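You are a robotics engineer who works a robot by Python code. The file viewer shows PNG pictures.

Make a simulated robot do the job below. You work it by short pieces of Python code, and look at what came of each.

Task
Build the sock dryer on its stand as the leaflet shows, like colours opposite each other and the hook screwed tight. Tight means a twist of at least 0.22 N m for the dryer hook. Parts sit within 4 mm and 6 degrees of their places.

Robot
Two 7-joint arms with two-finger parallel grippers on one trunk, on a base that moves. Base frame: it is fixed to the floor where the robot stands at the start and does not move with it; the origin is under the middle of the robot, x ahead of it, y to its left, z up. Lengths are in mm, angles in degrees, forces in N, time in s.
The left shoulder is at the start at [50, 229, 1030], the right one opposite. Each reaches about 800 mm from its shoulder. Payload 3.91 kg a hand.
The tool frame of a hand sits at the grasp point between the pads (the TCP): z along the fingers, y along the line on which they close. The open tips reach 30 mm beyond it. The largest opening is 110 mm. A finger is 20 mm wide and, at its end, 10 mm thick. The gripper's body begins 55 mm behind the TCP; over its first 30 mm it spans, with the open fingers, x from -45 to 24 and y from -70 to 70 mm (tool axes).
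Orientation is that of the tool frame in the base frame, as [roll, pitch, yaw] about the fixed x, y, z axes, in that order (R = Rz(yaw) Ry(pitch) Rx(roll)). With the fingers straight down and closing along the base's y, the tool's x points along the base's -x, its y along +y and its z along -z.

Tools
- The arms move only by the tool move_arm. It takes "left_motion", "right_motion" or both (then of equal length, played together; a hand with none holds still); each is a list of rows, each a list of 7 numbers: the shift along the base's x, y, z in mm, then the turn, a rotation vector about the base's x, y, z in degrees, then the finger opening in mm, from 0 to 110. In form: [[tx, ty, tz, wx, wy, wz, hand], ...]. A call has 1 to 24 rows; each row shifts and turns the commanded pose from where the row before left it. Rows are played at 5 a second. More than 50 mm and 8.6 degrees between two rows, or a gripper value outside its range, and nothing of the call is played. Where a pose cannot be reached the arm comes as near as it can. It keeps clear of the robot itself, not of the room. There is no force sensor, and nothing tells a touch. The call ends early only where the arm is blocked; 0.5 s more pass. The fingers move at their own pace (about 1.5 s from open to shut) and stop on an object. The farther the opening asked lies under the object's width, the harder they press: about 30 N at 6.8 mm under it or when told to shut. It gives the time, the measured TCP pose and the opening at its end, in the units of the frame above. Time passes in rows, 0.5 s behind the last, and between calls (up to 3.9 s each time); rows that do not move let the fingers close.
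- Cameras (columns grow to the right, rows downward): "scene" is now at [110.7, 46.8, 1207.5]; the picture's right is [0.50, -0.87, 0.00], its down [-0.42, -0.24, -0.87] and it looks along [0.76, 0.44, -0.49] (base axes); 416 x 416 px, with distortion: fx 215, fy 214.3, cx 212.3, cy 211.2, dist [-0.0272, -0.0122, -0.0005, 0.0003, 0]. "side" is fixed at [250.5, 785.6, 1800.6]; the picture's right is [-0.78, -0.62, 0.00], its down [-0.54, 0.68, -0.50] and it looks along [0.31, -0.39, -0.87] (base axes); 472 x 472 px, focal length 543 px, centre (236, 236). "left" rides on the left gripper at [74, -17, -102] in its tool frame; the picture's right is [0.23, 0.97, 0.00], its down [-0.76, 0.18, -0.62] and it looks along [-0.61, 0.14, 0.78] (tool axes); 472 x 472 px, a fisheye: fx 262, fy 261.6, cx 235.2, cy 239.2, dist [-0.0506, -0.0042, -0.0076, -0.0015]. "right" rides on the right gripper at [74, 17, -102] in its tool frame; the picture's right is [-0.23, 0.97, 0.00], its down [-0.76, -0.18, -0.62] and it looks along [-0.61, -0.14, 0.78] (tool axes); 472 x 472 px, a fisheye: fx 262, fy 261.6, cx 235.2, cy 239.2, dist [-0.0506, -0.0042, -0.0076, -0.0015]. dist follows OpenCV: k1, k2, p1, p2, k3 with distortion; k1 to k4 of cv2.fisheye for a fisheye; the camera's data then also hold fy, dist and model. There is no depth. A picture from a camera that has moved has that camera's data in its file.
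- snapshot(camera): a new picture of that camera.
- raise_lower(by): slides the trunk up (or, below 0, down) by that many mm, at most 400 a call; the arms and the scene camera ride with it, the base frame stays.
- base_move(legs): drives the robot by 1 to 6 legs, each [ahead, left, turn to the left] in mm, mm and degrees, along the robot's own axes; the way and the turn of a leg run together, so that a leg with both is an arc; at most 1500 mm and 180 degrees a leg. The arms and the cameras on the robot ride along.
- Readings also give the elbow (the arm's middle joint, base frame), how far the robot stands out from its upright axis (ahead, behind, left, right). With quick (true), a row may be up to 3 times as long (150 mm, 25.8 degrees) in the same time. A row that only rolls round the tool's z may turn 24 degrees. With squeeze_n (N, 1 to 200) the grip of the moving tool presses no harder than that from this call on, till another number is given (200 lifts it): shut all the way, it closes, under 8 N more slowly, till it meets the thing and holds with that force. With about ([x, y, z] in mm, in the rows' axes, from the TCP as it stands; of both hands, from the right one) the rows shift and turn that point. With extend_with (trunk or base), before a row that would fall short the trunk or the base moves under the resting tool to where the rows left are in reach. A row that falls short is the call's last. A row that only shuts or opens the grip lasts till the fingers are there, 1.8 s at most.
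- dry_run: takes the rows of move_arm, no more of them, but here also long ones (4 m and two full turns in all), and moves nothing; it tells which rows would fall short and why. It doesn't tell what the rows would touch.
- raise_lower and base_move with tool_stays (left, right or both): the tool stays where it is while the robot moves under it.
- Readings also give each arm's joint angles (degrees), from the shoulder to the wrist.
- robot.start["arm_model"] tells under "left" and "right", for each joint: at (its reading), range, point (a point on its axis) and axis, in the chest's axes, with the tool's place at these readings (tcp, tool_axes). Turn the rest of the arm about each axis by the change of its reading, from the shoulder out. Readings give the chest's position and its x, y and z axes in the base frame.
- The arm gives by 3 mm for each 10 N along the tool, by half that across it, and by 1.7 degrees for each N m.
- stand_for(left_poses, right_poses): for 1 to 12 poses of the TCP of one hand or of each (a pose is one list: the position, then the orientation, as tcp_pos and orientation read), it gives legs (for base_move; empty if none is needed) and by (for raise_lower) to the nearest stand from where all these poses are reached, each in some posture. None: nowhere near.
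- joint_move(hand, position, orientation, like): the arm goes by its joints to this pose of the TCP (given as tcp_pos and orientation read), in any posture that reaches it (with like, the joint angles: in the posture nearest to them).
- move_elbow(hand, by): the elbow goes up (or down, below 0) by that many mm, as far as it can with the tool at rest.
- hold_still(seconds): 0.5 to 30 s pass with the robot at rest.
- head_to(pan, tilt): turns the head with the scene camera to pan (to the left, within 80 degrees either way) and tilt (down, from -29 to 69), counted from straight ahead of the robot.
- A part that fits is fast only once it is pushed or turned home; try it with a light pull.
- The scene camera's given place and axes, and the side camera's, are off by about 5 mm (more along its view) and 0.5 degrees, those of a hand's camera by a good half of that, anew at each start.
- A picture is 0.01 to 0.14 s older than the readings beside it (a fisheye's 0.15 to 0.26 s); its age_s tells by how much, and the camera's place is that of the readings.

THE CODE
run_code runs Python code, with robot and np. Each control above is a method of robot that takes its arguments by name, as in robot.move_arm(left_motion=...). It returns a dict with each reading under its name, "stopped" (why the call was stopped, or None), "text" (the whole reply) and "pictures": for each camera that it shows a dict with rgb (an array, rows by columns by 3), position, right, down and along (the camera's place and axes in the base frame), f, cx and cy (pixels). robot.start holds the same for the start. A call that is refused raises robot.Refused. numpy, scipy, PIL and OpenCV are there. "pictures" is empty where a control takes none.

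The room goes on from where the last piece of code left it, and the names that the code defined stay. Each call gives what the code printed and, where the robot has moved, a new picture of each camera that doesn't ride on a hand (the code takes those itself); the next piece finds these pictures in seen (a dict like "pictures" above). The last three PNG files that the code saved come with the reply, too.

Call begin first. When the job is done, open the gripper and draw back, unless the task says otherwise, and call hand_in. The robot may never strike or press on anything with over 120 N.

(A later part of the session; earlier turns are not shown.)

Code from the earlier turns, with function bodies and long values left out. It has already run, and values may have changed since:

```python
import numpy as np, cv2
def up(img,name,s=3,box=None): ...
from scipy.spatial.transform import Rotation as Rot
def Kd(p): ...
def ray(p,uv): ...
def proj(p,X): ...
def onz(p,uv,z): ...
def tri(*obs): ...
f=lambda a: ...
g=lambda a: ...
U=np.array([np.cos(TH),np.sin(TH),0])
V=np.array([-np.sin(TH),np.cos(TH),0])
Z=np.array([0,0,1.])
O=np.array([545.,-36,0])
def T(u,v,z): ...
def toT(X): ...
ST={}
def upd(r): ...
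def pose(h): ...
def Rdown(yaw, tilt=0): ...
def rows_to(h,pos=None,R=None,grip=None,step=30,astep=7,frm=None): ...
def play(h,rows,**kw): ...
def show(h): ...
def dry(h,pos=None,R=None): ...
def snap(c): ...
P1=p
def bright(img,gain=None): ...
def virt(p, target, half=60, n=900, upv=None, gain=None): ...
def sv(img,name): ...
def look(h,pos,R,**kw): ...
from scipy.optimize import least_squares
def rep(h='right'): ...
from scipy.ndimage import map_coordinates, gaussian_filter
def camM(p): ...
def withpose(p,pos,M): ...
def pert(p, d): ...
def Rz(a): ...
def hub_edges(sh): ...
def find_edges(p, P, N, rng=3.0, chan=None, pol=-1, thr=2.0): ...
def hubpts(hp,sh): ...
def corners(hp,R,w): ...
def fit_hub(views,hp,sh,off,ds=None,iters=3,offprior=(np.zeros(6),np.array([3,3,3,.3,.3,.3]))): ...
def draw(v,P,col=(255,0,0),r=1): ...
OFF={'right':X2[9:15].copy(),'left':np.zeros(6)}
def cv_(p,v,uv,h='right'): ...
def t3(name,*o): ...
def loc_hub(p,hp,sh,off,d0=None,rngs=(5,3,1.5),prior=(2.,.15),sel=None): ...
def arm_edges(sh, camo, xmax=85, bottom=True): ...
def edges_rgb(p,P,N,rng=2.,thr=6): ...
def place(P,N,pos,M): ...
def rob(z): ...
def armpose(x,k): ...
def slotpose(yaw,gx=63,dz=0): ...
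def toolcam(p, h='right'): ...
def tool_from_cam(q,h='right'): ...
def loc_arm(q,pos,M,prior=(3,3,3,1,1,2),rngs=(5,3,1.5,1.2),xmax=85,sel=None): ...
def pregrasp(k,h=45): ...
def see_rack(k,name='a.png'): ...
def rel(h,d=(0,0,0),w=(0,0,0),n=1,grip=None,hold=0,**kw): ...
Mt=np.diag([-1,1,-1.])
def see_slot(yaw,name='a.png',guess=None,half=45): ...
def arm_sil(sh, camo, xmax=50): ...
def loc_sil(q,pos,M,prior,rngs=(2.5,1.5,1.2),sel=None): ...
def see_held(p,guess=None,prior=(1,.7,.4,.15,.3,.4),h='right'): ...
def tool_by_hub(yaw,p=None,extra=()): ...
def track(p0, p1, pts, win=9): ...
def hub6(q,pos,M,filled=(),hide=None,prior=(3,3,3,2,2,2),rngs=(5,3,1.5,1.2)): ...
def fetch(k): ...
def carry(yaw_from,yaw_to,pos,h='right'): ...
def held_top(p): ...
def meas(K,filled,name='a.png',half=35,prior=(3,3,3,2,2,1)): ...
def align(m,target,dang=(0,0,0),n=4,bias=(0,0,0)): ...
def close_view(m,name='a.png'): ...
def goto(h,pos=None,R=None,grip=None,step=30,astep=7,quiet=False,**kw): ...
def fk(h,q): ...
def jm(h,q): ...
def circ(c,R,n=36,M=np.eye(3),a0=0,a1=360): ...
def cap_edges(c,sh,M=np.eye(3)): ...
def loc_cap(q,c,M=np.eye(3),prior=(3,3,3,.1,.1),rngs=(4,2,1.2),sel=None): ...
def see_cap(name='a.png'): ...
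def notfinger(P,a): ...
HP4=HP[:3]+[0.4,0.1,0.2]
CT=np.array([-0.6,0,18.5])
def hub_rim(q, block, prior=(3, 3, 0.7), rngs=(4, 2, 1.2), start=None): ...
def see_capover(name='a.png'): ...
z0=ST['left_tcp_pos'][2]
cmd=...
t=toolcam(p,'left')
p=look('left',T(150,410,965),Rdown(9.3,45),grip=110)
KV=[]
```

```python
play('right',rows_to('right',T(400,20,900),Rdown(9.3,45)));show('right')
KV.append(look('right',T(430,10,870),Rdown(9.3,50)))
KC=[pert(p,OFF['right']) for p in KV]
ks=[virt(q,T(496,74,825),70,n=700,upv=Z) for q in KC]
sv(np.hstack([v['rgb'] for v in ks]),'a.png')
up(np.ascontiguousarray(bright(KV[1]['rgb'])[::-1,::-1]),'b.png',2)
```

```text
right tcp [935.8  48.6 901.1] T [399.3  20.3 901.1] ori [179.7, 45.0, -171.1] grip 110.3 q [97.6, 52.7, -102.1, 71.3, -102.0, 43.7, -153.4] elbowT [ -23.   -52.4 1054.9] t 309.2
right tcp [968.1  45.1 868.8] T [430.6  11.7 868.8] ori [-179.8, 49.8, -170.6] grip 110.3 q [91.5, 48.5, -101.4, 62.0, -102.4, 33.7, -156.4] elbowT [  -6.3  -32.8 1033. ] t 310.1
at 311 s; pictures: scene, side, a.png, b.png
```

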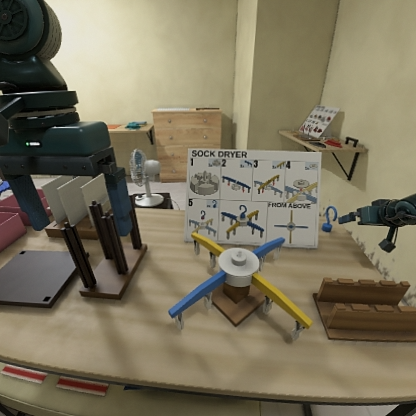

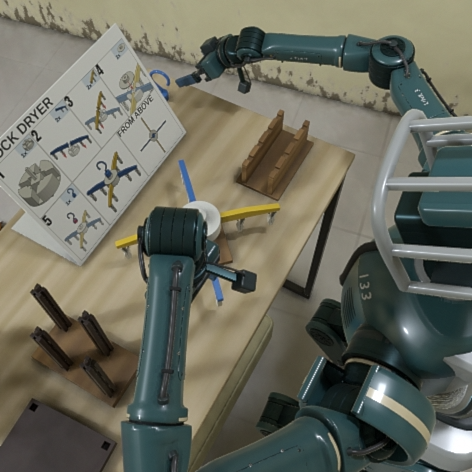

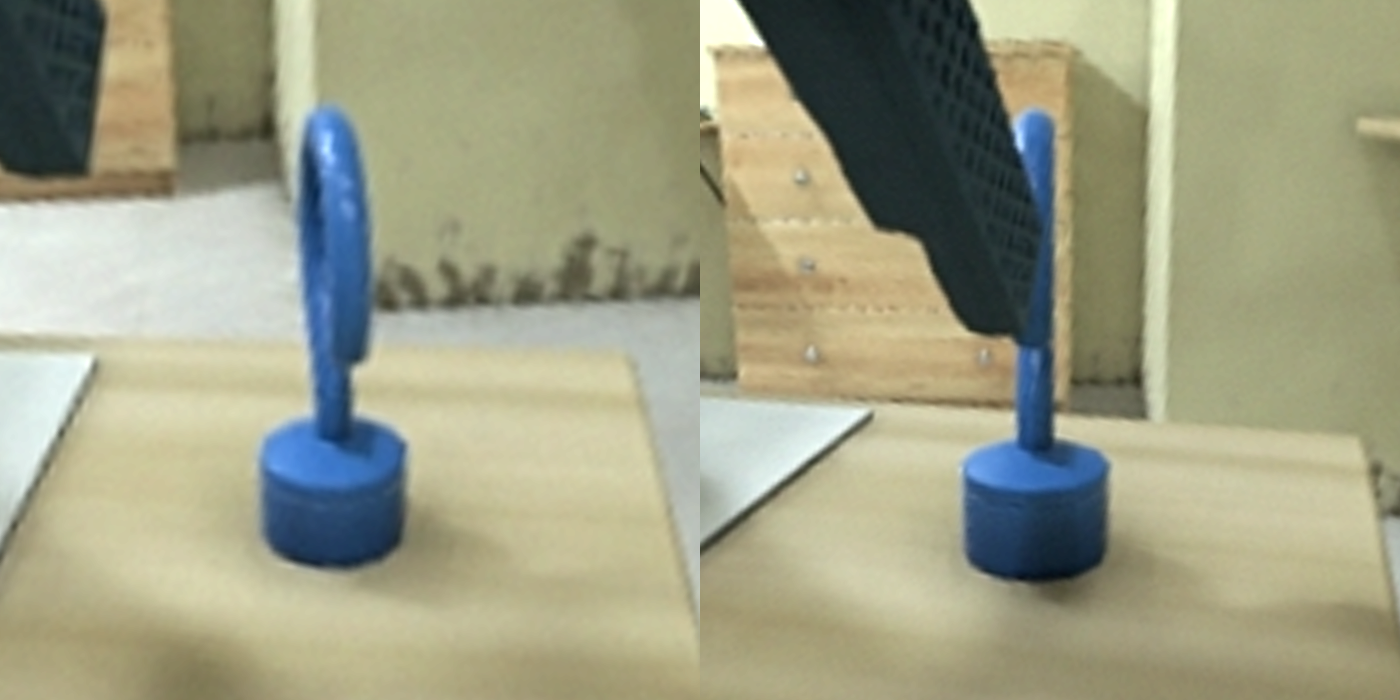

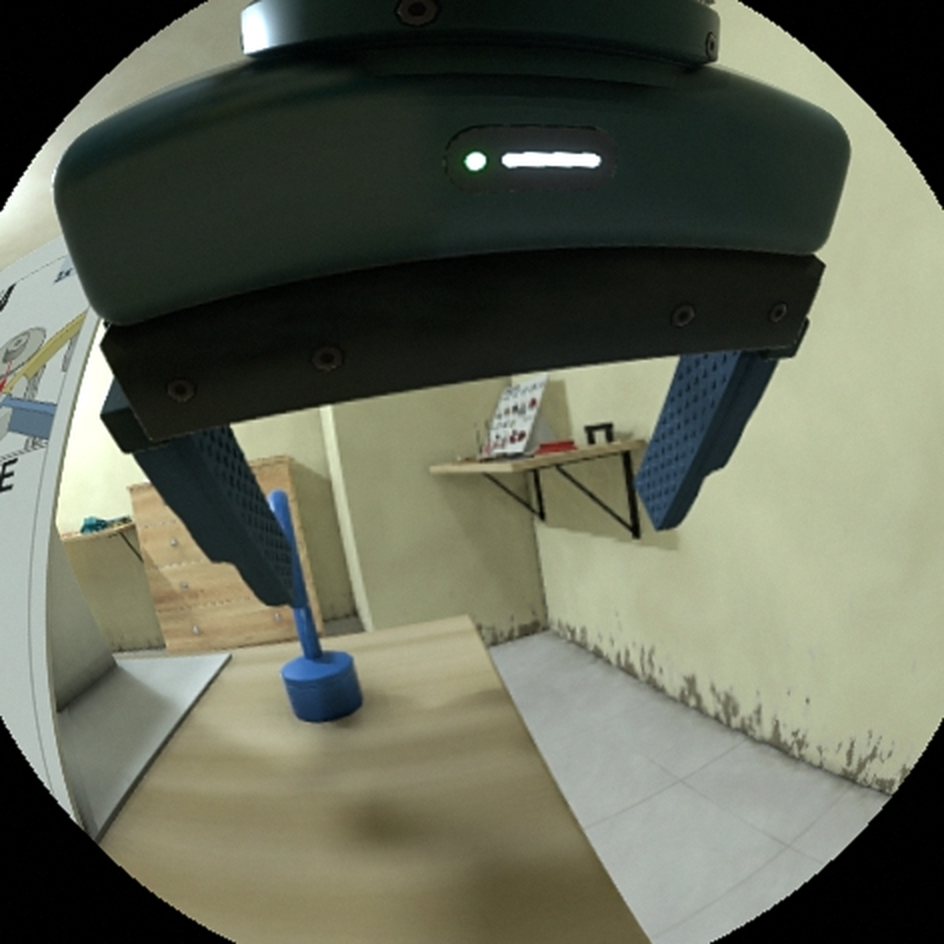

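```python
scn=snap('scene');sdn=snap('side')
print('top',*[toT(a) if i==0 else a for i,a in enumerate(tri((ks[0],(324,118)),(ks[1],(335,122))))])
print('stem foot',*[toT(a) if i==0 else a for i,a in enumerate(tri((ks[0],(333,434)),(ks[1],(335,446))))])
print('base corner',*[toT(a) if i==0 else a for i,a in enumerate(tri((ks[0],(96,357)),(ks[1],(173,411))))])
print(toT(KC[0]['position']),toT(KC[1]['position']))
ims=[]
for q in KC+[pert(P1,OFF['right']),sdn]:
    v=virt(q,T(470,110,900),150,n=650,upv=Z)
    draw(v,[T(388+(z-778)*.577,142,z) for z in range(778,1037,20)]);draw(v,[T(496,74,z) for z in range(778,880,10)],(0,255,0))
    ims.append(v['rgb'])
sv(np.vstack([np.hstack(ims[:2]),np.hstack(ims[2:])]),'a.png')
t=toolcam(KV[1]);v=virt(t,[24,0,-60],110,n=900,upv=np.array([0,0,-1.]))
draw(v,[[24,s_*y_,z_] for s_ in(1,-1) for y_ in(60,65,70) for z_ in(-55,-65,-75,-85,-100,-115)],r=2);sv(v['rgb'],'b.png')
```

```text
top [507.9  79.7 869.1] [array([ 0.1, -0.1]), array([-0.1,  0.1])]
stem foot [500.5  77.9 803. ] [array([-0.9,  0.8]), array([ 0.9, -0.8])]
base corner [578.6 146.9 781.6] [array([ 0.5, -0.6]), array([-0.5,  0.5])]
[239.2  58.5 947.5] [300.9  30.6 875.1]
at 311 s; pictures: a.png, b.png
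```

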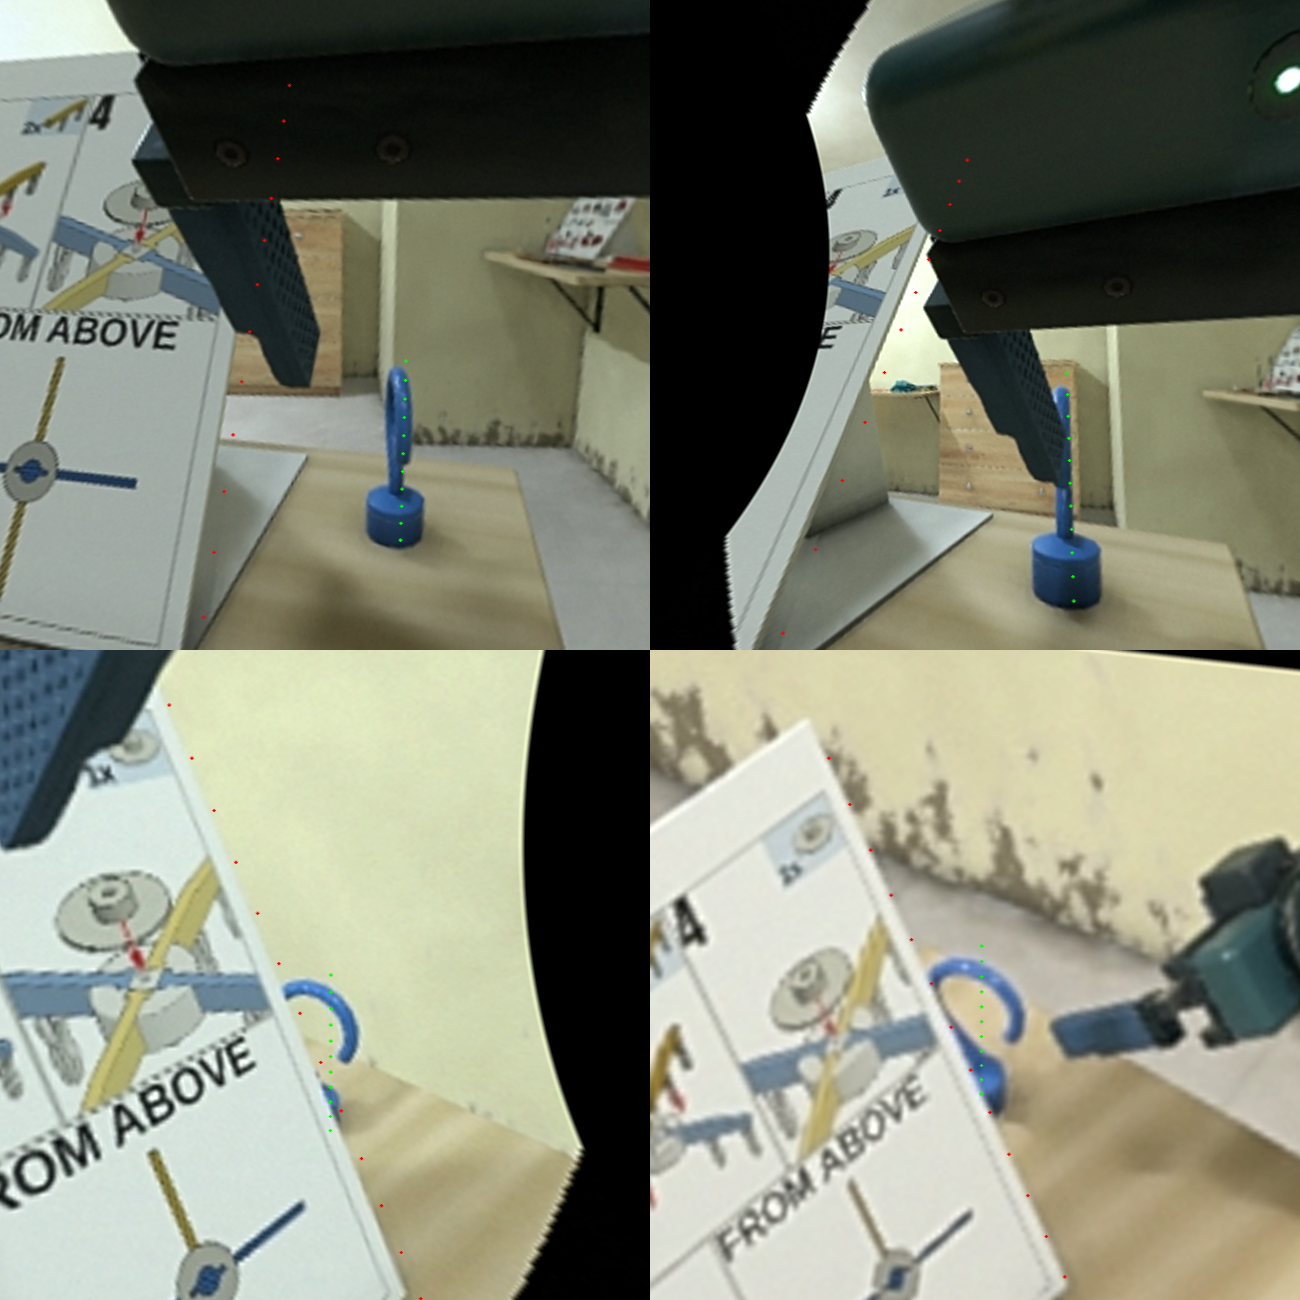

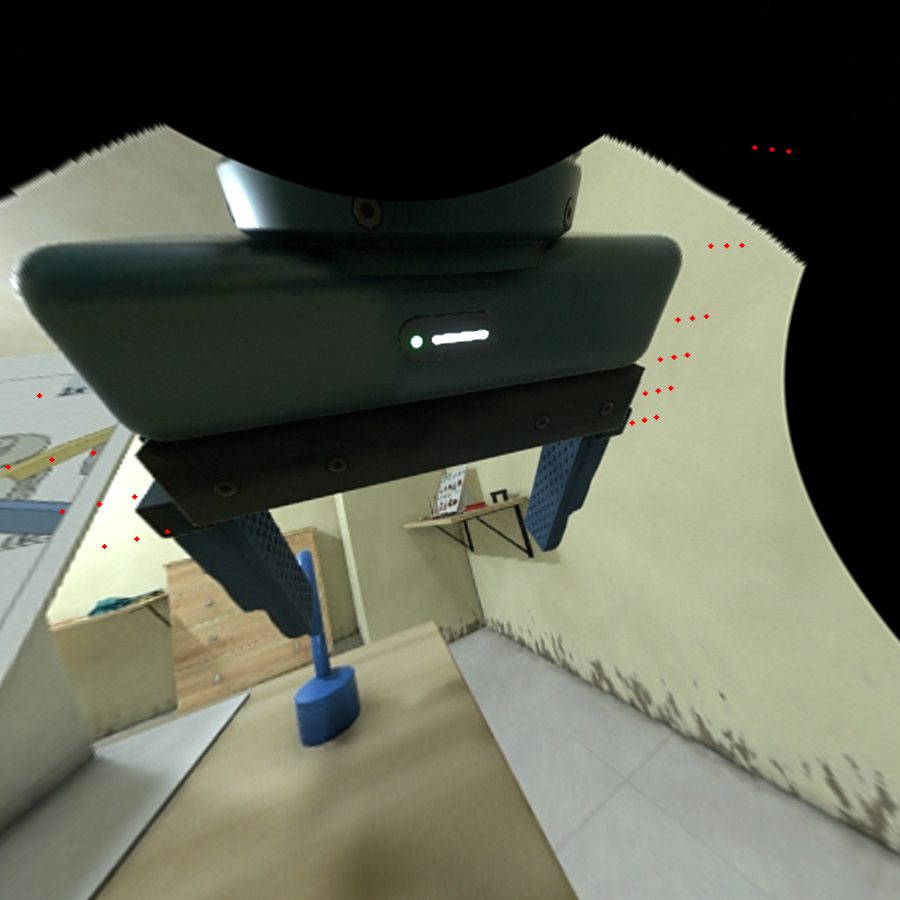

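```python
goto('right',T(330,60,1010),Rdown(9.3,50),grip=40)
rows=[[0,0,0,*map(float,pose('right')[1].apply([0,0,15.])),40.] for _ in range(12)]
play('right',rows);show('right')
r=upd(robot.base_move(legs=[[0,-110,0]]));print(r['stopped'],toT([*r['robot x, y, heading'][:2],0]),r['robot x, y, heading'])
Rflip=lambda yaw,tilt:Rdown(yaw,tilt)*Rot.from_euler('z',180,degrees=True)
HK=T(503,78.5,778)
def slant(back,yaw=13,tilt=52,c=None):
    R=Rflip(9.3+yaw,tilt);c=HK+[0,0,66] if c is None else c
    return c-R.apply([0,0,back]),R
show('right');dry('right',*slant(8))
p=look('right',*slant(85));KV.append(p)
v=virt(pert(p,OFF['right']),HK+[0,0,50],70,n=900,upv=U);draw(v,[HK+[0,0,z] for z in range(0,101,10)]);sv(v['rgb'],'a.png')
```

```text
right tcp [ 859.9   76.5 1010.5] T [ 328.9   60.1 1010.5] ori [-179.7, 50.0, -170.4] grip 40.5 q [111.5, 62.3, -99.9, 94.9, -109.0, 57.0, -140.6] elbowT [ -76.4  -83.9 1084.5] t 312.4
right tcp [ 861.8   75.4 1010.8] T [ 330.6   58.7 1010.8] ori [-179.7, -50.1, 9.4] grip 40.5 q [100.8, 62.7, -85.9, 94.6, -111.8, 61.1, 36.8] elbowT [ -75.4  -82.7 1062.7] t 315.1
None [-279.3  301.2    0. ] [220.7, 216.1, 9.2]
right tcp [ 879.5  -31.8 1012.1] T [ 330.8  -49.9 1012.1] ori [179.9, -50.0, 9.8] grip 40.5 q [100.9, 62.7, -85.8, 94.6, -111.8, 61.2, 36.5] elbowT [ -75.3 -193.4 1061.7] t 316.9
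every row is in reach
right tcp [967.3  97.7 893.1] T [438.4  63.7 893.1] ori [179.8, -52.0, 22.4] grip 40.5 q [86.6, 39.1, -87.7, 69.9, -114.2, 40.6, 27.8] elbowT [  24.6 -106.7 1017.3] t 318.8
at 319 s; pictures: scene, side, a.png
```

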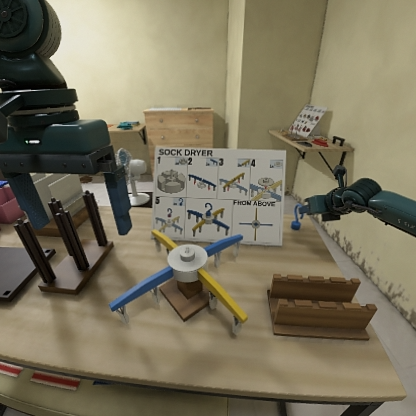

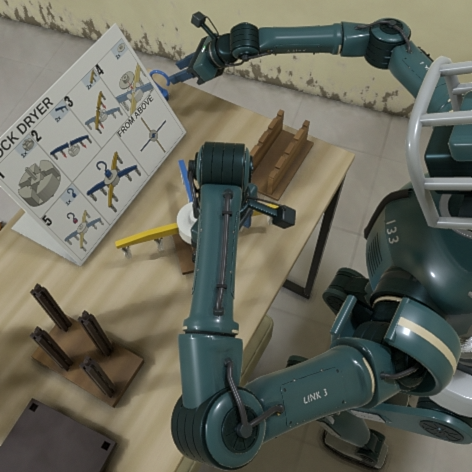

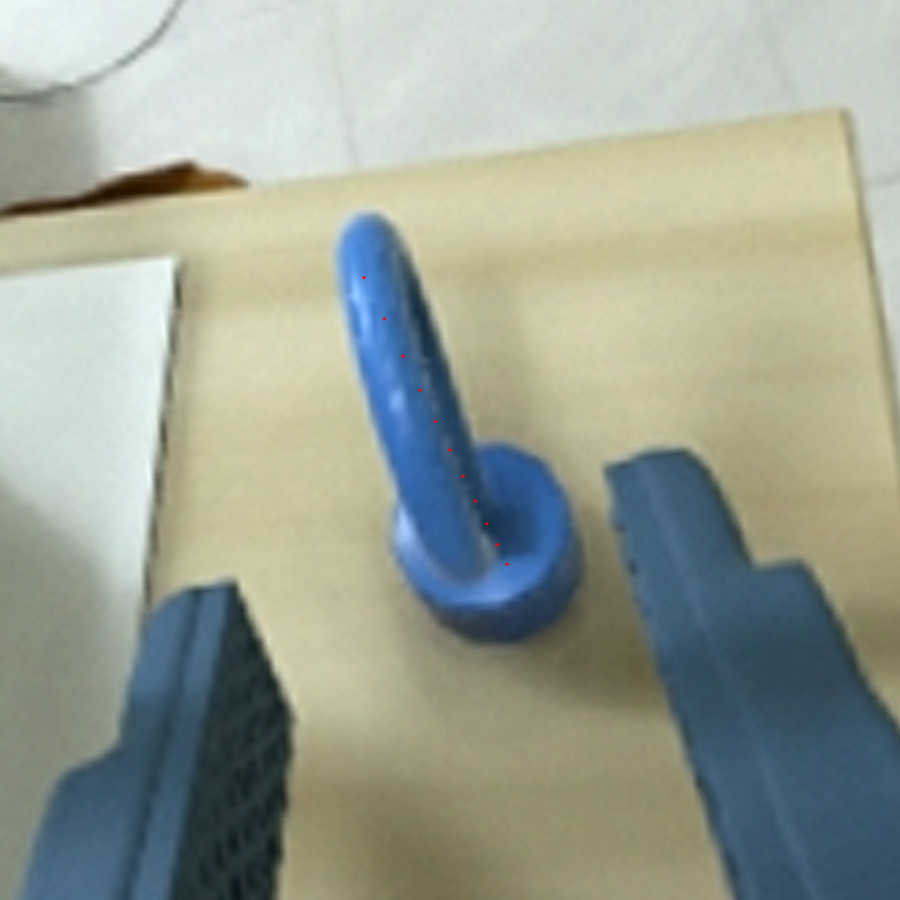

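```python
from scipy.ndimage import distance_transform_edt as edt
def blue_sd(v,thr=0.0):
    a=v['rgb'].astype(float);s_=(a[...,2]-a[...,0])/(a.sum(2)+30)
    m=(gaussian_filter(s_,1.5)>0.12)
    return edt(~m)-edt(m),m
def hook_curve(hs):
    hc,Rr,rt,Rk,Hk=hs
    a=np.radians(np.linspace(-15,205,24))   # 0 = closed side (+x), 180 = open side
    return np.stack([Rr*np.cos(a),0*a,hc+Rr*np.sin(a)],1),np.stack([-np.sin(a),0*a,np.cos(a)],1)
def hook_sil(cam,pos,M,hs):
    hc,Rr,rt,Rk,Hk=hs
    C_,Tn=hook_curve(hs);C_=C_@M.T+pos;Tn=Tn@M.T
    n=np.cross(C_-cam,Tn);n/=np.linalg.norm(n,axis=1,keepdims=True)
    pts=[C_+rt*n,C_-rt*n]
    co=M.T@(cam-pos);a0=np.arctan2(co[1],co[0]);da=np.arccos(min(1,Rk/np.hypot(co[0],co[1])))
    k=[[Rk*np.cos(a0+s_*da),Rk*np.sin(a0+s_*da),z] for s_ in(1,-1) for z in np.linspace(2,Hk-2,5)]
    if co[2]>0: k+=[[Rk*np.cos(a0+b),Rk*np.sin(a0+b),0] for b in np.linspace(-da,da,12)[1:-1]]
    else: k+=[[Rk*np.cos(a0+b),Rk*np.sin(a0+b),0] for b in np.linspace(da,2*np.pi-da,12)[1:-1]]
    pts.append(np.array(k)@M.T+pos)
    return np.vstack(pts)
KC=[pert(p,OFF['right']) for p in KV+[P1]]
hv=[virt(q,HK+[0,0,50],70,n=700,upv=Z if i!=2 else U) for i,q in enumerate(KC)]
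sds=[blue_sd(v)[0] for v in hv]
def hres(x,sg):
    r=[]
    for i,(v,sd_) in enumerate(zip(hv,sds)):
        d=x[9+3*i:12+3*i];r.append(d/.8);v2=dict(v);v2['position']=v['position']+d
        uv=proj(v2,hook_sil(v2['position'],x[:3],Rz(x[3]),x[4:9]))
        r.append(rob(map_coordinates(sd_,[uv[:,1],uv[:,0]],order=1,mode='nearest')/sg))
    r.append([(x[2]-778.5)/1.,(x[8]-17)/1.])
    return np.concatenate(r)
x=np.r_[HK,22.3,68,25,3.6,15,17,np.zeros(12)]
for sg in(8,4,2): x=least_squares(hres,x,args=(sg,),diff_step=None,x_scale=1.0).x
print(toT(x[:3]),x[3]-9.3,x[4:9].round(1),x[9:].round(1))
ims=[]
for i,v in enumerate(hv):
    v2=dict(v);v2['position']=v['position']+x[9+3*i:12+3*i];v2['rgb']=v['rgb'].copy()
    ims.append(draw(v2,hook_sil(v2['position'],x[:3],Rz(x[3]),x[4:9]))['rgb'])
sv(np.vstack([np.hstack(ims[:2]),np.hstack(ims[2:])]),'a.png');XH=x
```

```text
[503.7  79.  778.4] 12.50067189688244 [67.1 23.2  3.5 14.5 17.2] [-0.3  0.9  0.6  0.5  0.1  0.1  0.8 -0.5 -0.1 -1.  -0.5 -0.6]
at 319 s; pictures: a.png
```

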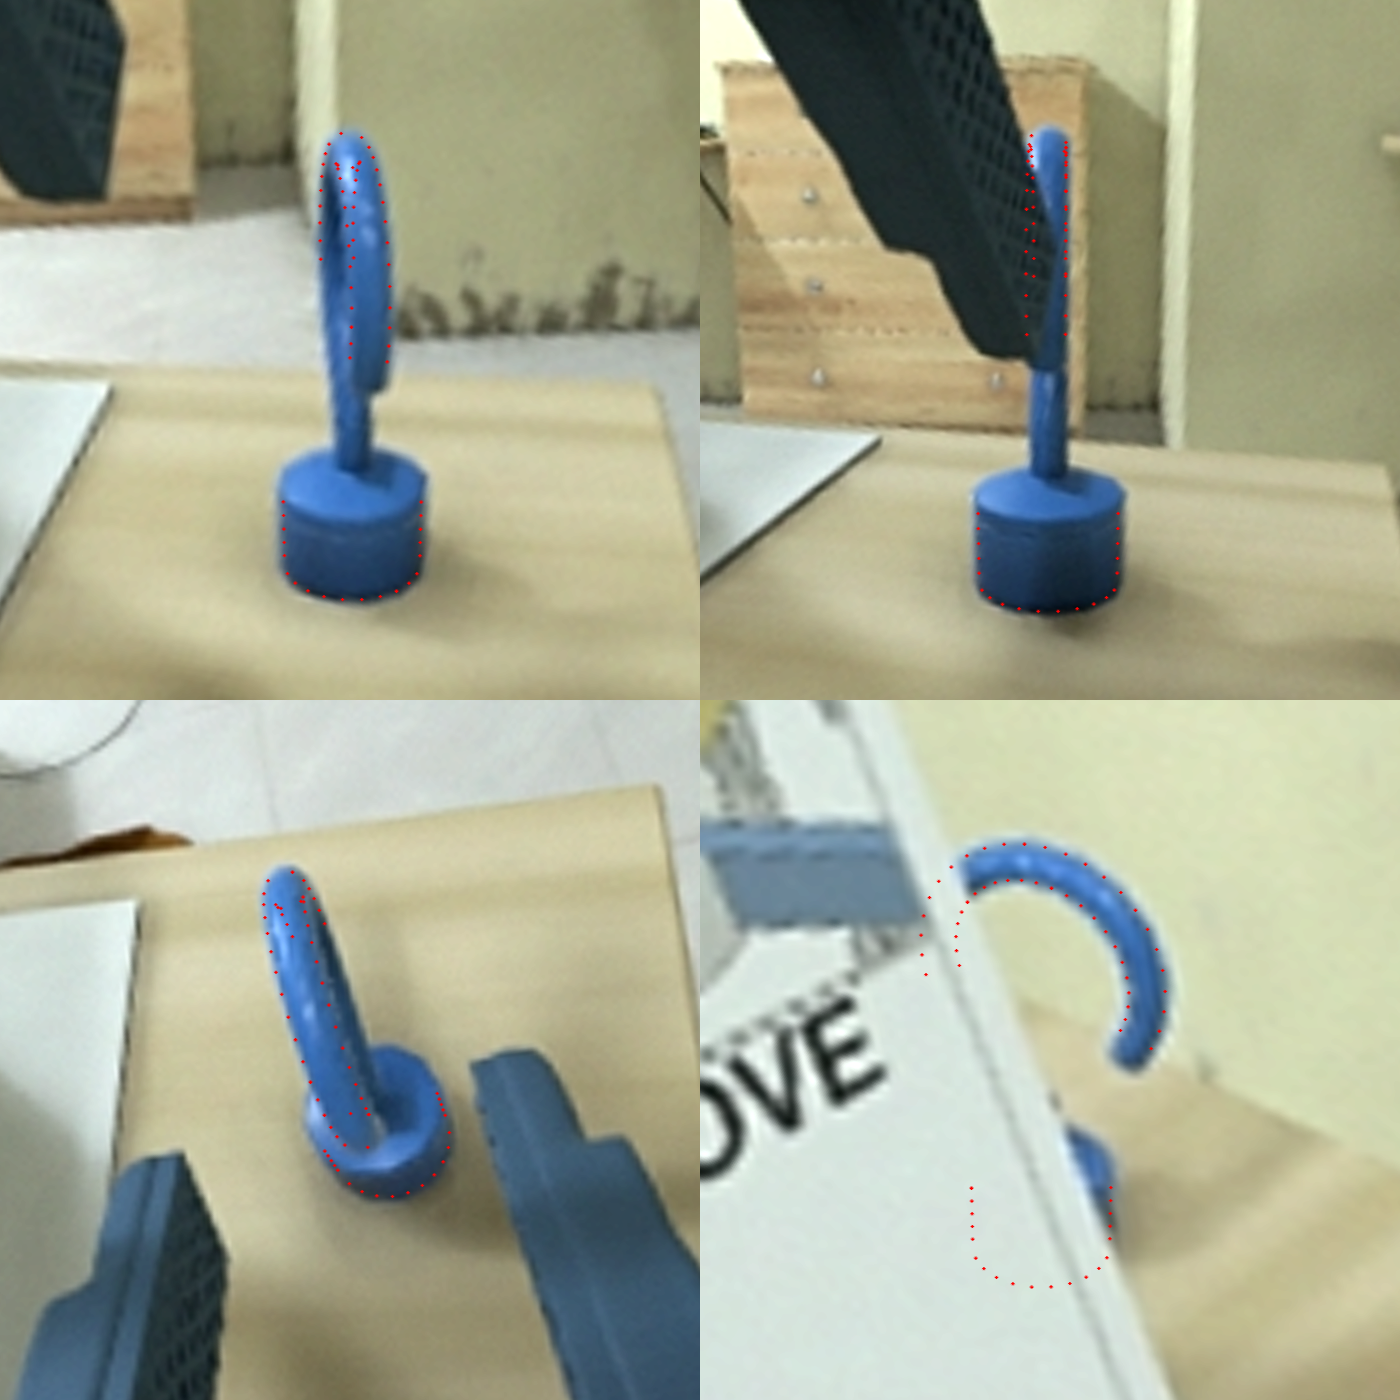

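```python
HK=XH[:3].copy();HKS=XH[4:9].copy();HKS[3]=15;HKY=XH[3]
def loc_hook(q,pos,M,prior=(2,2,.7,.1,.1,2),half=70,mask=None,upv=None):
    v=virt(q,pos+M@[0,0,50],half,n=700,upv=upv);sd_,mm=blue_sd(v);x=np.zeros(6);prior=np.array(prior,float)
    def ps(x):
        Rr_=Rot.from_rotvec(x[3:],degrees=True).as_matrix();c_=np.array([0,0,50.]);return pos+M@(x[:3]+c_-Rr_@c_),M@Rr_
    def res(x,sg):
        P=hook_sil(v['position'],*ps(x),HKS)
        if mask is not None: P=P[mask]
        uv=proj(v,P);return np.r_[x/prior,rob(map_coordinates(sd_,[uv[:,1],uv[:,0]],order=1,mode='nearest')/sg)]
    for sg in(6,3,2): x=least_squares(res,x,args=(sg,)).x
    draw(v,hook_sil(v['position'],*ps(x),HKS));return *ps(x),x.round(2),v
goto('right',*slant(55,yaw=HKY-9.3,c=HK+[0,0,67]),grip=34,step=15)
upd(robot.hold_still(seconds=.5));p=snap('right');q=pert(p,OFF['right'])
a,b_,x,v=loc_hook(q,HK,Rz(HKY),upv=U);sv(v['rgb'],'a.png');tp,tR=tool_from_cam(q)
print(x,'ring centre in tool',tR.inv().apply(a+b_@[0,0,67]-tp).round(1),'normal',tR.inv().apply(b_[:,1]).round(3))
```

```text
right tcp [988.1 105.5 880. ] T [460.1  68.  880. ] ori [180.0, -52.1, 21.8] grip 34.2 q [85.3, 34.2, -87.4, 61.7, -112.4, 38.5, 24.3] elbowT [  38.1  -87.1 1010.2] t 320.0
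[-0.26 -0.08 -0.25  0.05 -0.   -0.88] ring centre in tool [ 1.6 -1.3 57.4] normal [ 0.012 -1.     0.01 ]
at 321 s; pictures: scene, side, a.png
```

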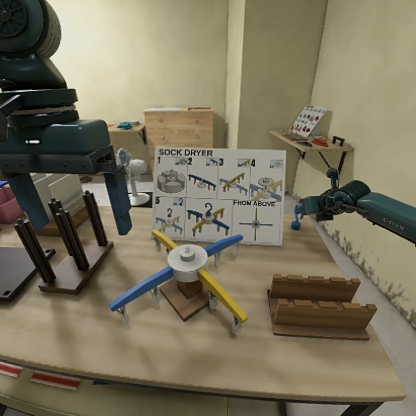

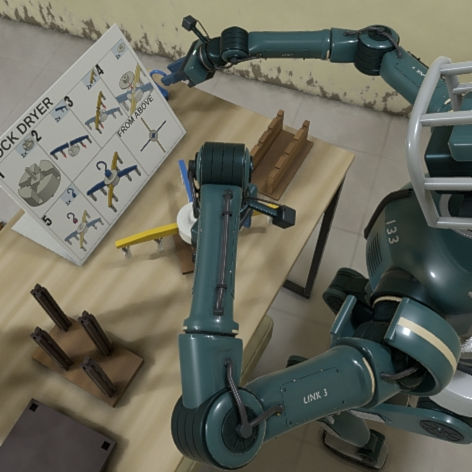

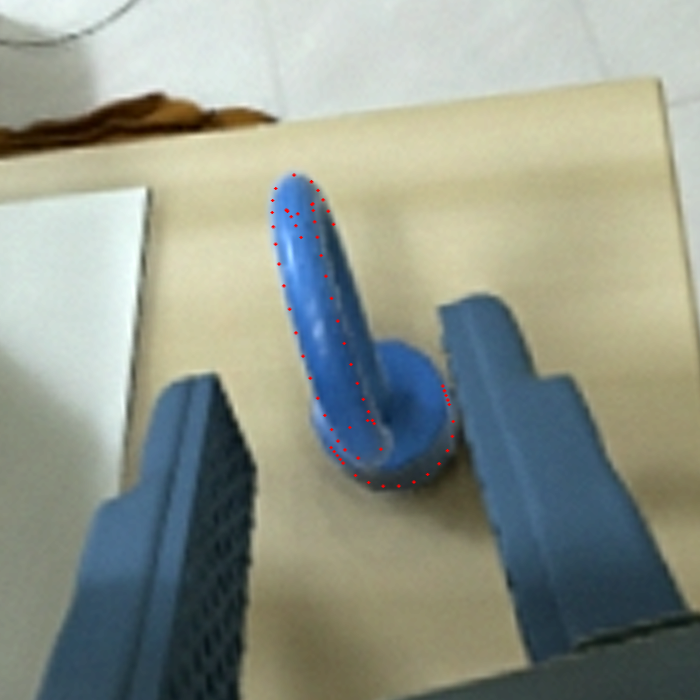

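```python
rel('right',tR.apply([1.4,-1.0,55.5]),n=8);show('right')
upd(robot.hold_still(seconds=.5));p=snap('right');q=pert(p,OFF['right'])
a,b_,x,v=loc_hook(q,HK,Rz(HKY),upv=U);sv(v['rgb'],'a.png');tp,tR=tool_from_cam(q);c_=tR.inv().apply(a+b_@[0,0,67]-tp)
print(x,'ring centre in tool',c_.round(1),'normal',tR.inv().apply(b_[:,1]).round(3))
if np.abs(c_-[0,0,2]).max()<3:
    rel('right',tR.apply([0,.7*c_[1],0]),grip=14,hold=1)
    rel('right',grip=0,hold=2);print(ST['right_grip_width'])
    ZG=ST['right_tcp_pos'][2]
    p=snap('right');sv(virt(pert(p,OFF['right']),HK+[0,0,50],70,n=700,upv=U)['rgb'],'b.png');PHG=p;show('right')
```

```text
right tcp [1029.5  125.1  848.1] T [504.2  80.7 848.1] ori [179.9, -52.1, 21.9] grip 34.2 q [81.8, 20.9, -84.1, 37.7, -102.7, 33.9, 7.2] elbowT [ 64.7 -18.1 990.6] t 322.5
[ 1.3   0.21 -0.3  -0.   -0.04  0.7 ] ring centre in tool [-0.9  0.5  3. ] normal [-0.006 -1.    -0.011]
8.2
right tcp [1028.9  123.7  849.4] T [503.3  79.4 849.4] ori [179.9, -52.1, 21.9] grip 8.2 q [81.8, 21.4, -84.3, 38.5, -103.2, 33.9, 7.9] elbowT [ 65.2 -20.7 989.3] t 325.0
at 325 s; pictures: scene, side, a.png, b.png
```

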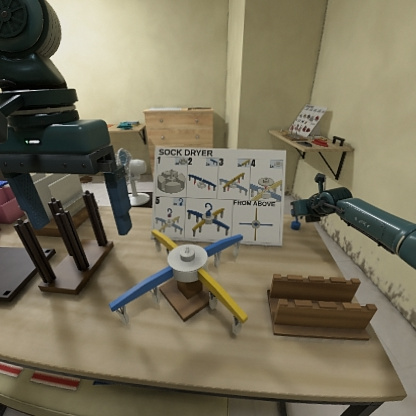

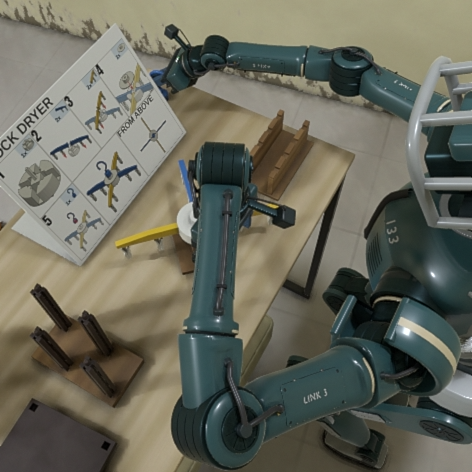

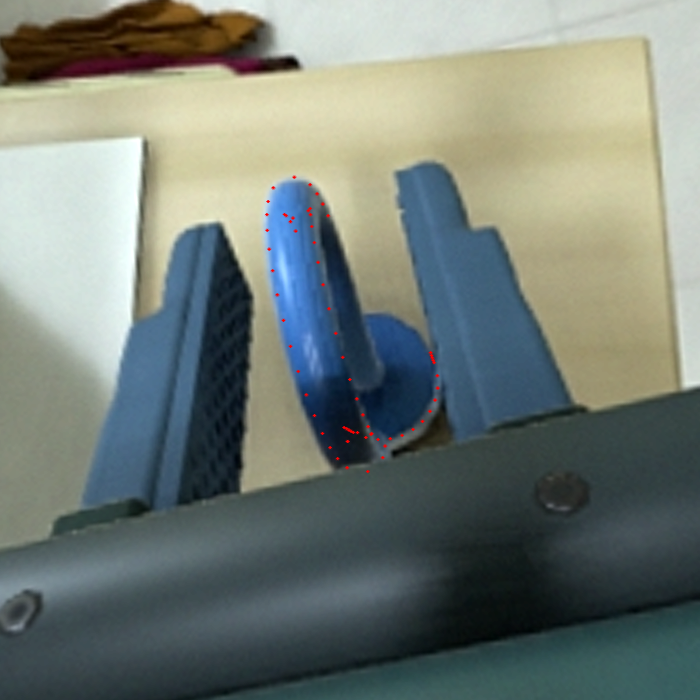

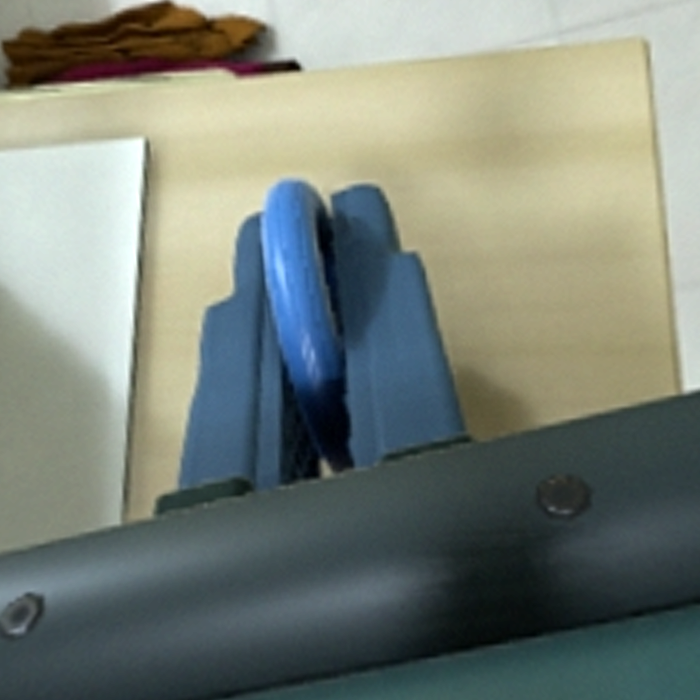

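```python
rel('right',[0,0,25],n=4)
rel('right',-185*U-8*V,n=8);show('right')
p=snap('right');scn=snap('scene')
HK2=HK-185*U-8*V
rel('right',[0,0,-21],n=4);upd(robot.hold_still(seconds=.5));print(ST['right_tcp_pos'][2],ZG)
for dz in(2,1.5,1.5):
    rel('right',[0,0,-dz],n=2);upd(robot.hold_still(seconds=.5));print(ST['right_tcp_pos'][2],ST['right_orientation'])
sv(np.hstack([virt(pert(snap('right'),OFF['right']),HK2+[0,0,50],70,n=600,upv=U)['rgb'],virt(snap('side'),HK2+[0,0,50],70,n=600,upv=Z)['rgb']]),'a.png')
```

```text
right tcp [848.8  85.1 873.1] T [319.4  70.4 873.1] ori [179.8, -52.2, 21.9] grip 8.2 q [84.0, 56.1, -90.1, 104.5, -133.9, 47.2, 53.2] elbowT [ -41.9 -174.7 1013.4] t 328.2
853.3 849.4
849.4 [179.8, -52.2, 21.9]
848.8 [179.8, -52.2, 21.9]
848.5 [179.8, -52.2, 21.9]
at 333 s; pictures: scene, side, a.png
```

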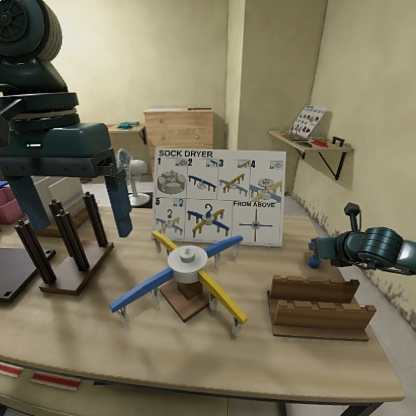

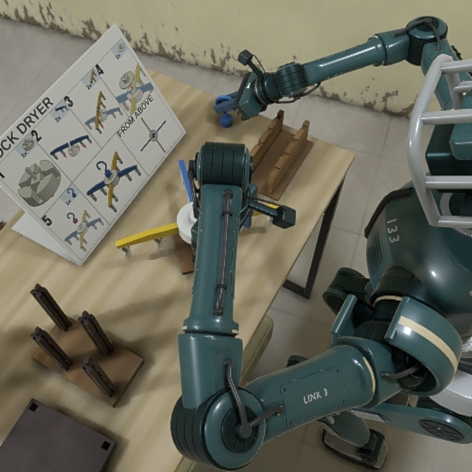

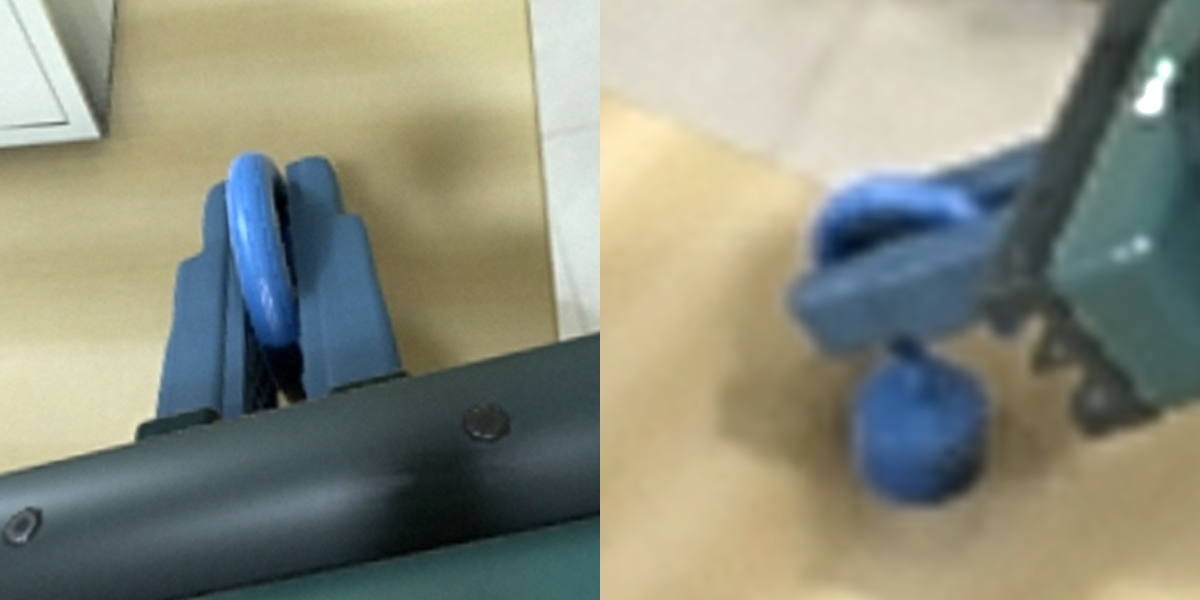

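```python
rel('right',[0,0,1.2],n=1,hold=1)
for g_ in(9,12,16): rel('right',grip=g_,hold=1)
rel('right',grip=36,hold=1)
R=pose('right')[1];rel('right',R.apply([0,0,-70]),n=7);rel('right',[0,0,60],n=3)
upd(robot.hold_still(seconds=.5));p=snap('right');q=pert(p,OFF['right'])
a,b_,x,v=loc_hook(q,HK2,Rz(HKY),upv=U);sv(v['rgb'],'a.png');print(x);show('right')
```

```text
[-0.75  0.2  -0.13  0.09  0.01 -0.03]
right tcp [794.4  65.9 949.9] T [262.6  60.3 949.9] ori [179.9, -52.1, 21.8] grip 36.6 q [93.4, 65.0, -86.9, 117.6, -123.5, 56.8, 50.3] elbowT [ -79.3 -199.5 1037.4] t 340.4
at 340 s; pictures: scene, side, a.png
```

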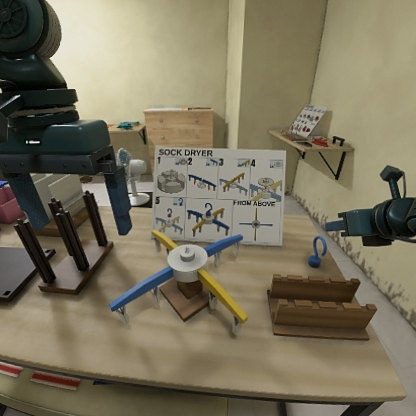

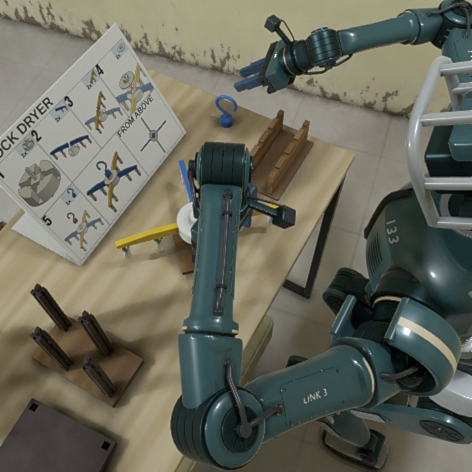

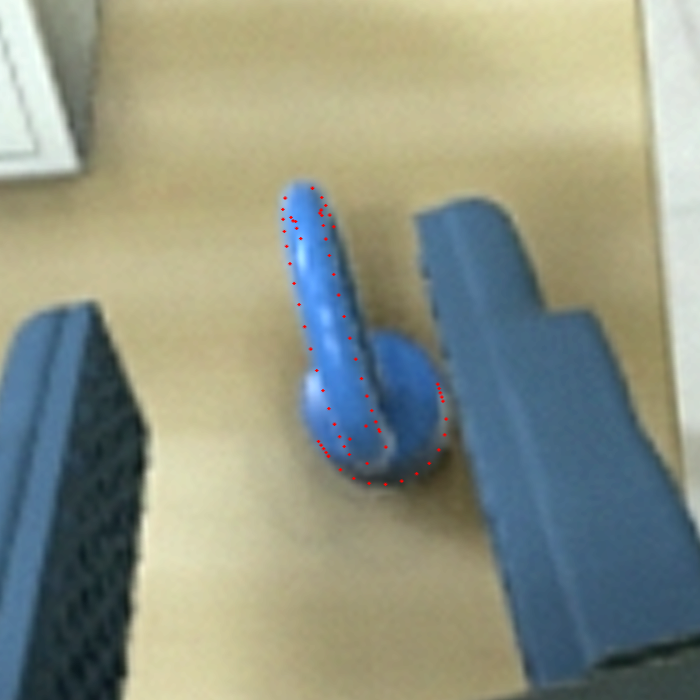

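```python
HK2=a.copy()
goto('right',T(270,60,1010),Rflip(HKY,20),quiet=True)
goto('right',T(280,65,1010),Rflip(HKY,0),quiet=True)
carry(HKY+180-360,HKY-90,T(300,40,980))
K2=[look('right',T(320,50,930),Rdown(HKY-90),grip=60)]
goto('right',T(318,70,940),Rdown(HKY),quiet=True)
K2.append(look('right',HK2+[0,0,135],Rdown(HKY),grip=34))
ims=[]
for p in K2:
    q=pert(p,OFF['right']);a,b_,x,v=loc_hook(q,HK2,Rz(HKY),upv=Z if p is K2[0] else U);print(x,toT(a));ims.append(v['rgb'])
sv(np.hstack(ims),'a.png')
```

```text
right tcp [851.4  65.3 928.8] T [318.7  50.5 928.8] ori [-179.8, 0.2, 111.8] grip 60.6 q [98.4, 30.4, -88.1, 57.0, -87.5, 99.2, -75.7] elbowT [  44.7  -64.8 1070.4] t 346.5
right tcp [846.8  86.6 912.6] T [317.6  72.2 912.6] ori [179.9, -0.1, -158.5] grip 34.3 q [96.0, 29.1, -86.6, 58.9, -88.6, 98.1, -162.2] elbowT [  50.4  -61.8 1058.8] t 350.7
[ 0.25  0.56  0.73 -0.02  0.02 -0.63] [318.   71.7 779. ]
[ 0.14 -1.59 -0.52 -0.06 -0.05 -0.26] [318.4  69.5 777.8]
at 351 s; pictures: scene, side, a.png
```

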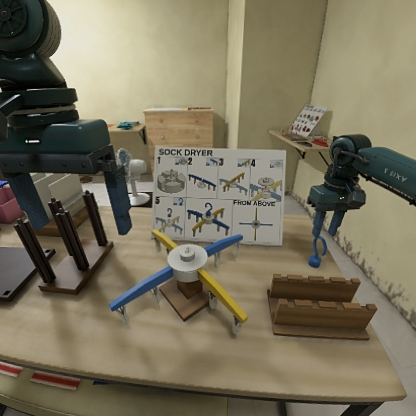

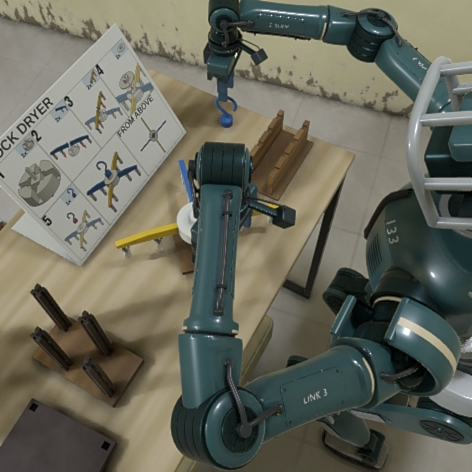

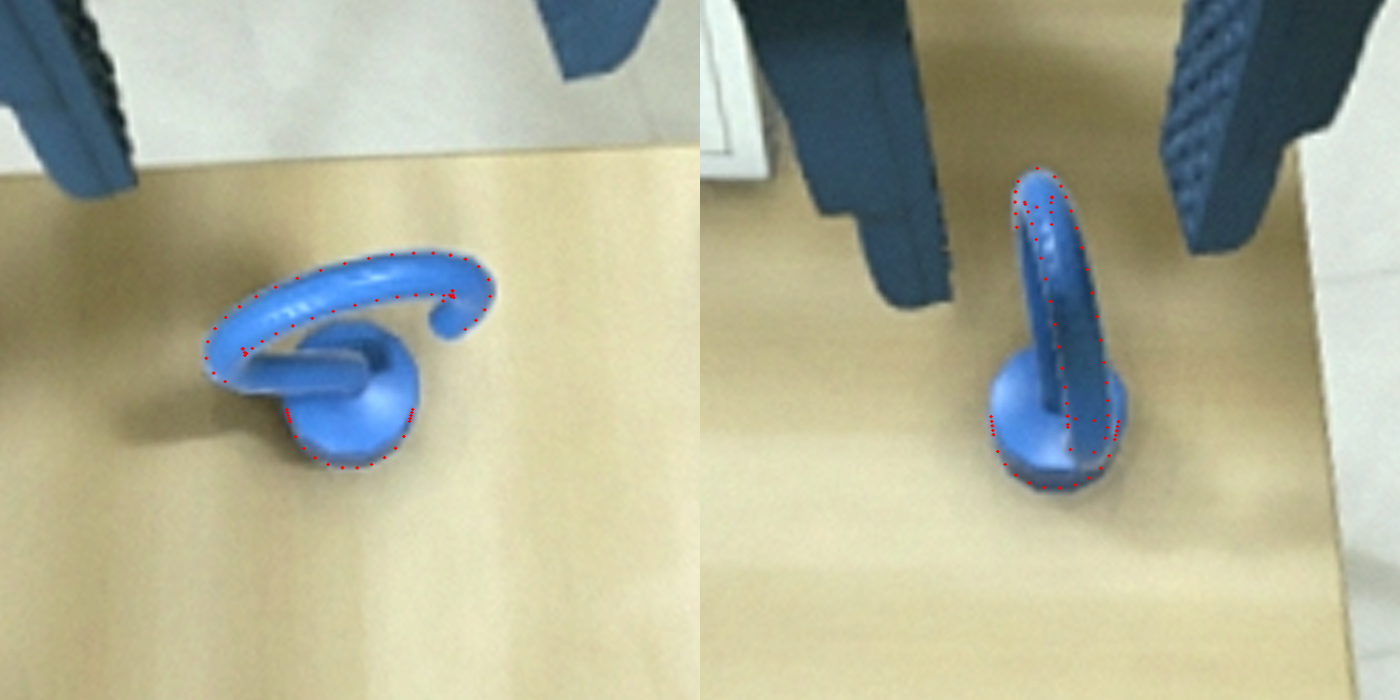

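```python
GH=61
def see_hook(pos,name='a.png'):
    upd(robot.hold_still(seconds=.5));p=snap('right');q=pert(p,OFF['right'])
    a,b_,x,v=loc_hook(q,pos,Rz(HKY),upv=U);sv(v['rgb'],name);tp,tR=tool_from_cam(q)
    d=a+[0,0,GH]-tp;print(x,'to go',toT(d+O),'axis',tR.apply([0,0,1]).round(3),'normal in tool',tR.inv().apply(b_[:,1]).round(3));return d,p
tp,tR=tool_from_cam(q);d=a+[0,0,GH]-tp;print(d)
rel('right',d*[.8,.8,1],n=9);d,p=see_hook(HK2);show('right')
if np.abs(d).max()>0.6:
    rel('right',d*.8,n=2);d,p=see_hook(HK2)
```

```text
[  1.0117212   -0.76593392 -72.69459487]
[-0.35 -0.96 -0.87  0.   -0.05 -0.03] to go [-1.4 -0.2 -0.4] axis [-0.003  0.002 -1.   ] normal in tool [0.005 1.    0.003]
right tcp [848.6  85.  838.2] T [319.2  70.3 838.2] ori [179.8, -0.1, -158.4] grip 34.3 q [89.0, 30.0, -88.2, 60.4, -91.2, 90.7, -161.9] elbowT [  48.6  -63.6 1027.1] t 353.9
[ 0.51  0.1  -1.7  -0.02 -0.05 -0.06] to go [ 0.3  1.  -1.2] axis [-0.001  0.002 -1.   ] normal in tool [0.007 1.    0.002]
at 355 s; pictures: scene, side, a.png
```

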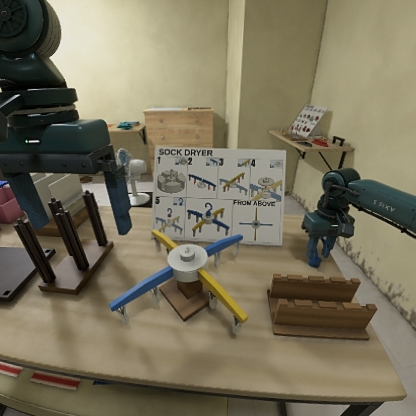

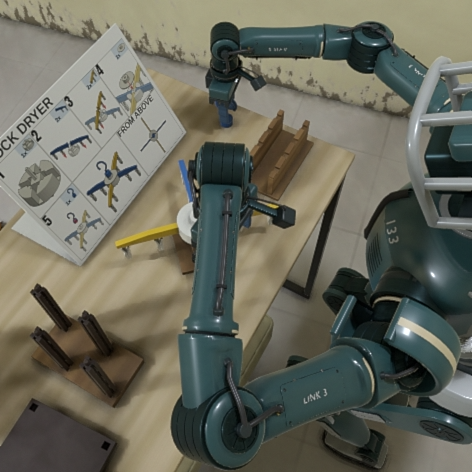

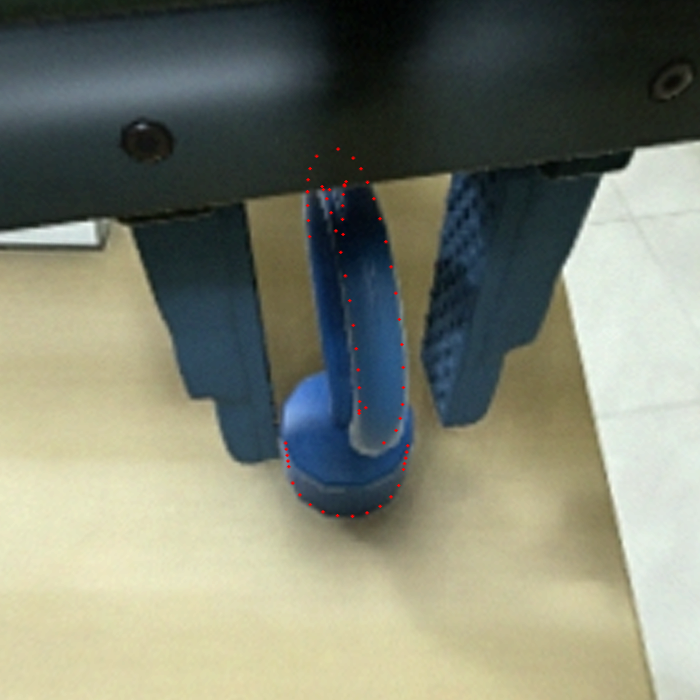

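```python
rel('right',0.1*U+0.5*V,grip=14,hold=1)
rel('right',grip=0,hold=2);print(ST['right_grip_width']);show('right');ZG2=ST['right_tcp_pos'][2]
pg0=snap('right')
rel('right',[0,0,20],n=4);rel('right',[0,0,170]-60*U,n=7)
upd(robot.hold_still(seconds=.5));pg1=snap('right')
ims=[]
for p in(pg0,pg1):
    t=toolcam(p);v=virt(t,[0,0,40],45,n=700,upv=np.array([-1.,0,0]))
    draw(v,circ(np.array([0,0,61.]),15,24)[0]);draw(v,circ(np.array([0,0,42.]),15,24)[0],(255,255,0));ims.append(v['rgb'])
sv(np.hstack(ims),'a.png');show('right');show('left')
```

```text
7.8
right tcp [847.8  84.3 839.7] T [318.3  69.8 839.7] ori [179.9, -0.2, -158.6] grip 7.8 q [89.0, 30.2, -88.2, 60.9, -91.2, 90.8, -161.6] elbowT [  51.1  -62.3 1024.7] t 356.9
right tcp [ 789.9   74.7 1028.2] T [ 259.6   69.7 1028.2] ori [179.9, -0.1, -158.5] grip 7.8 q [110.0, 34.7, -87.5, 69.9, -78.7, 108.5, -154.8] elbowT [  20.4  -87.  1119. ] t 360.4
left tcp [ 521.   477.5 1080.1] T [  59.3  510.6 1080.1] ori [180.0, 0.4, -170.9] grip 109.6 q [135.1, 51.4, -95.9, 111.9, 127.4, -105.9, 64.4] elbowT [ -77.8  761.8 1172.3] t 360.4
at 360 s; pictures: scene, side, a.png
```

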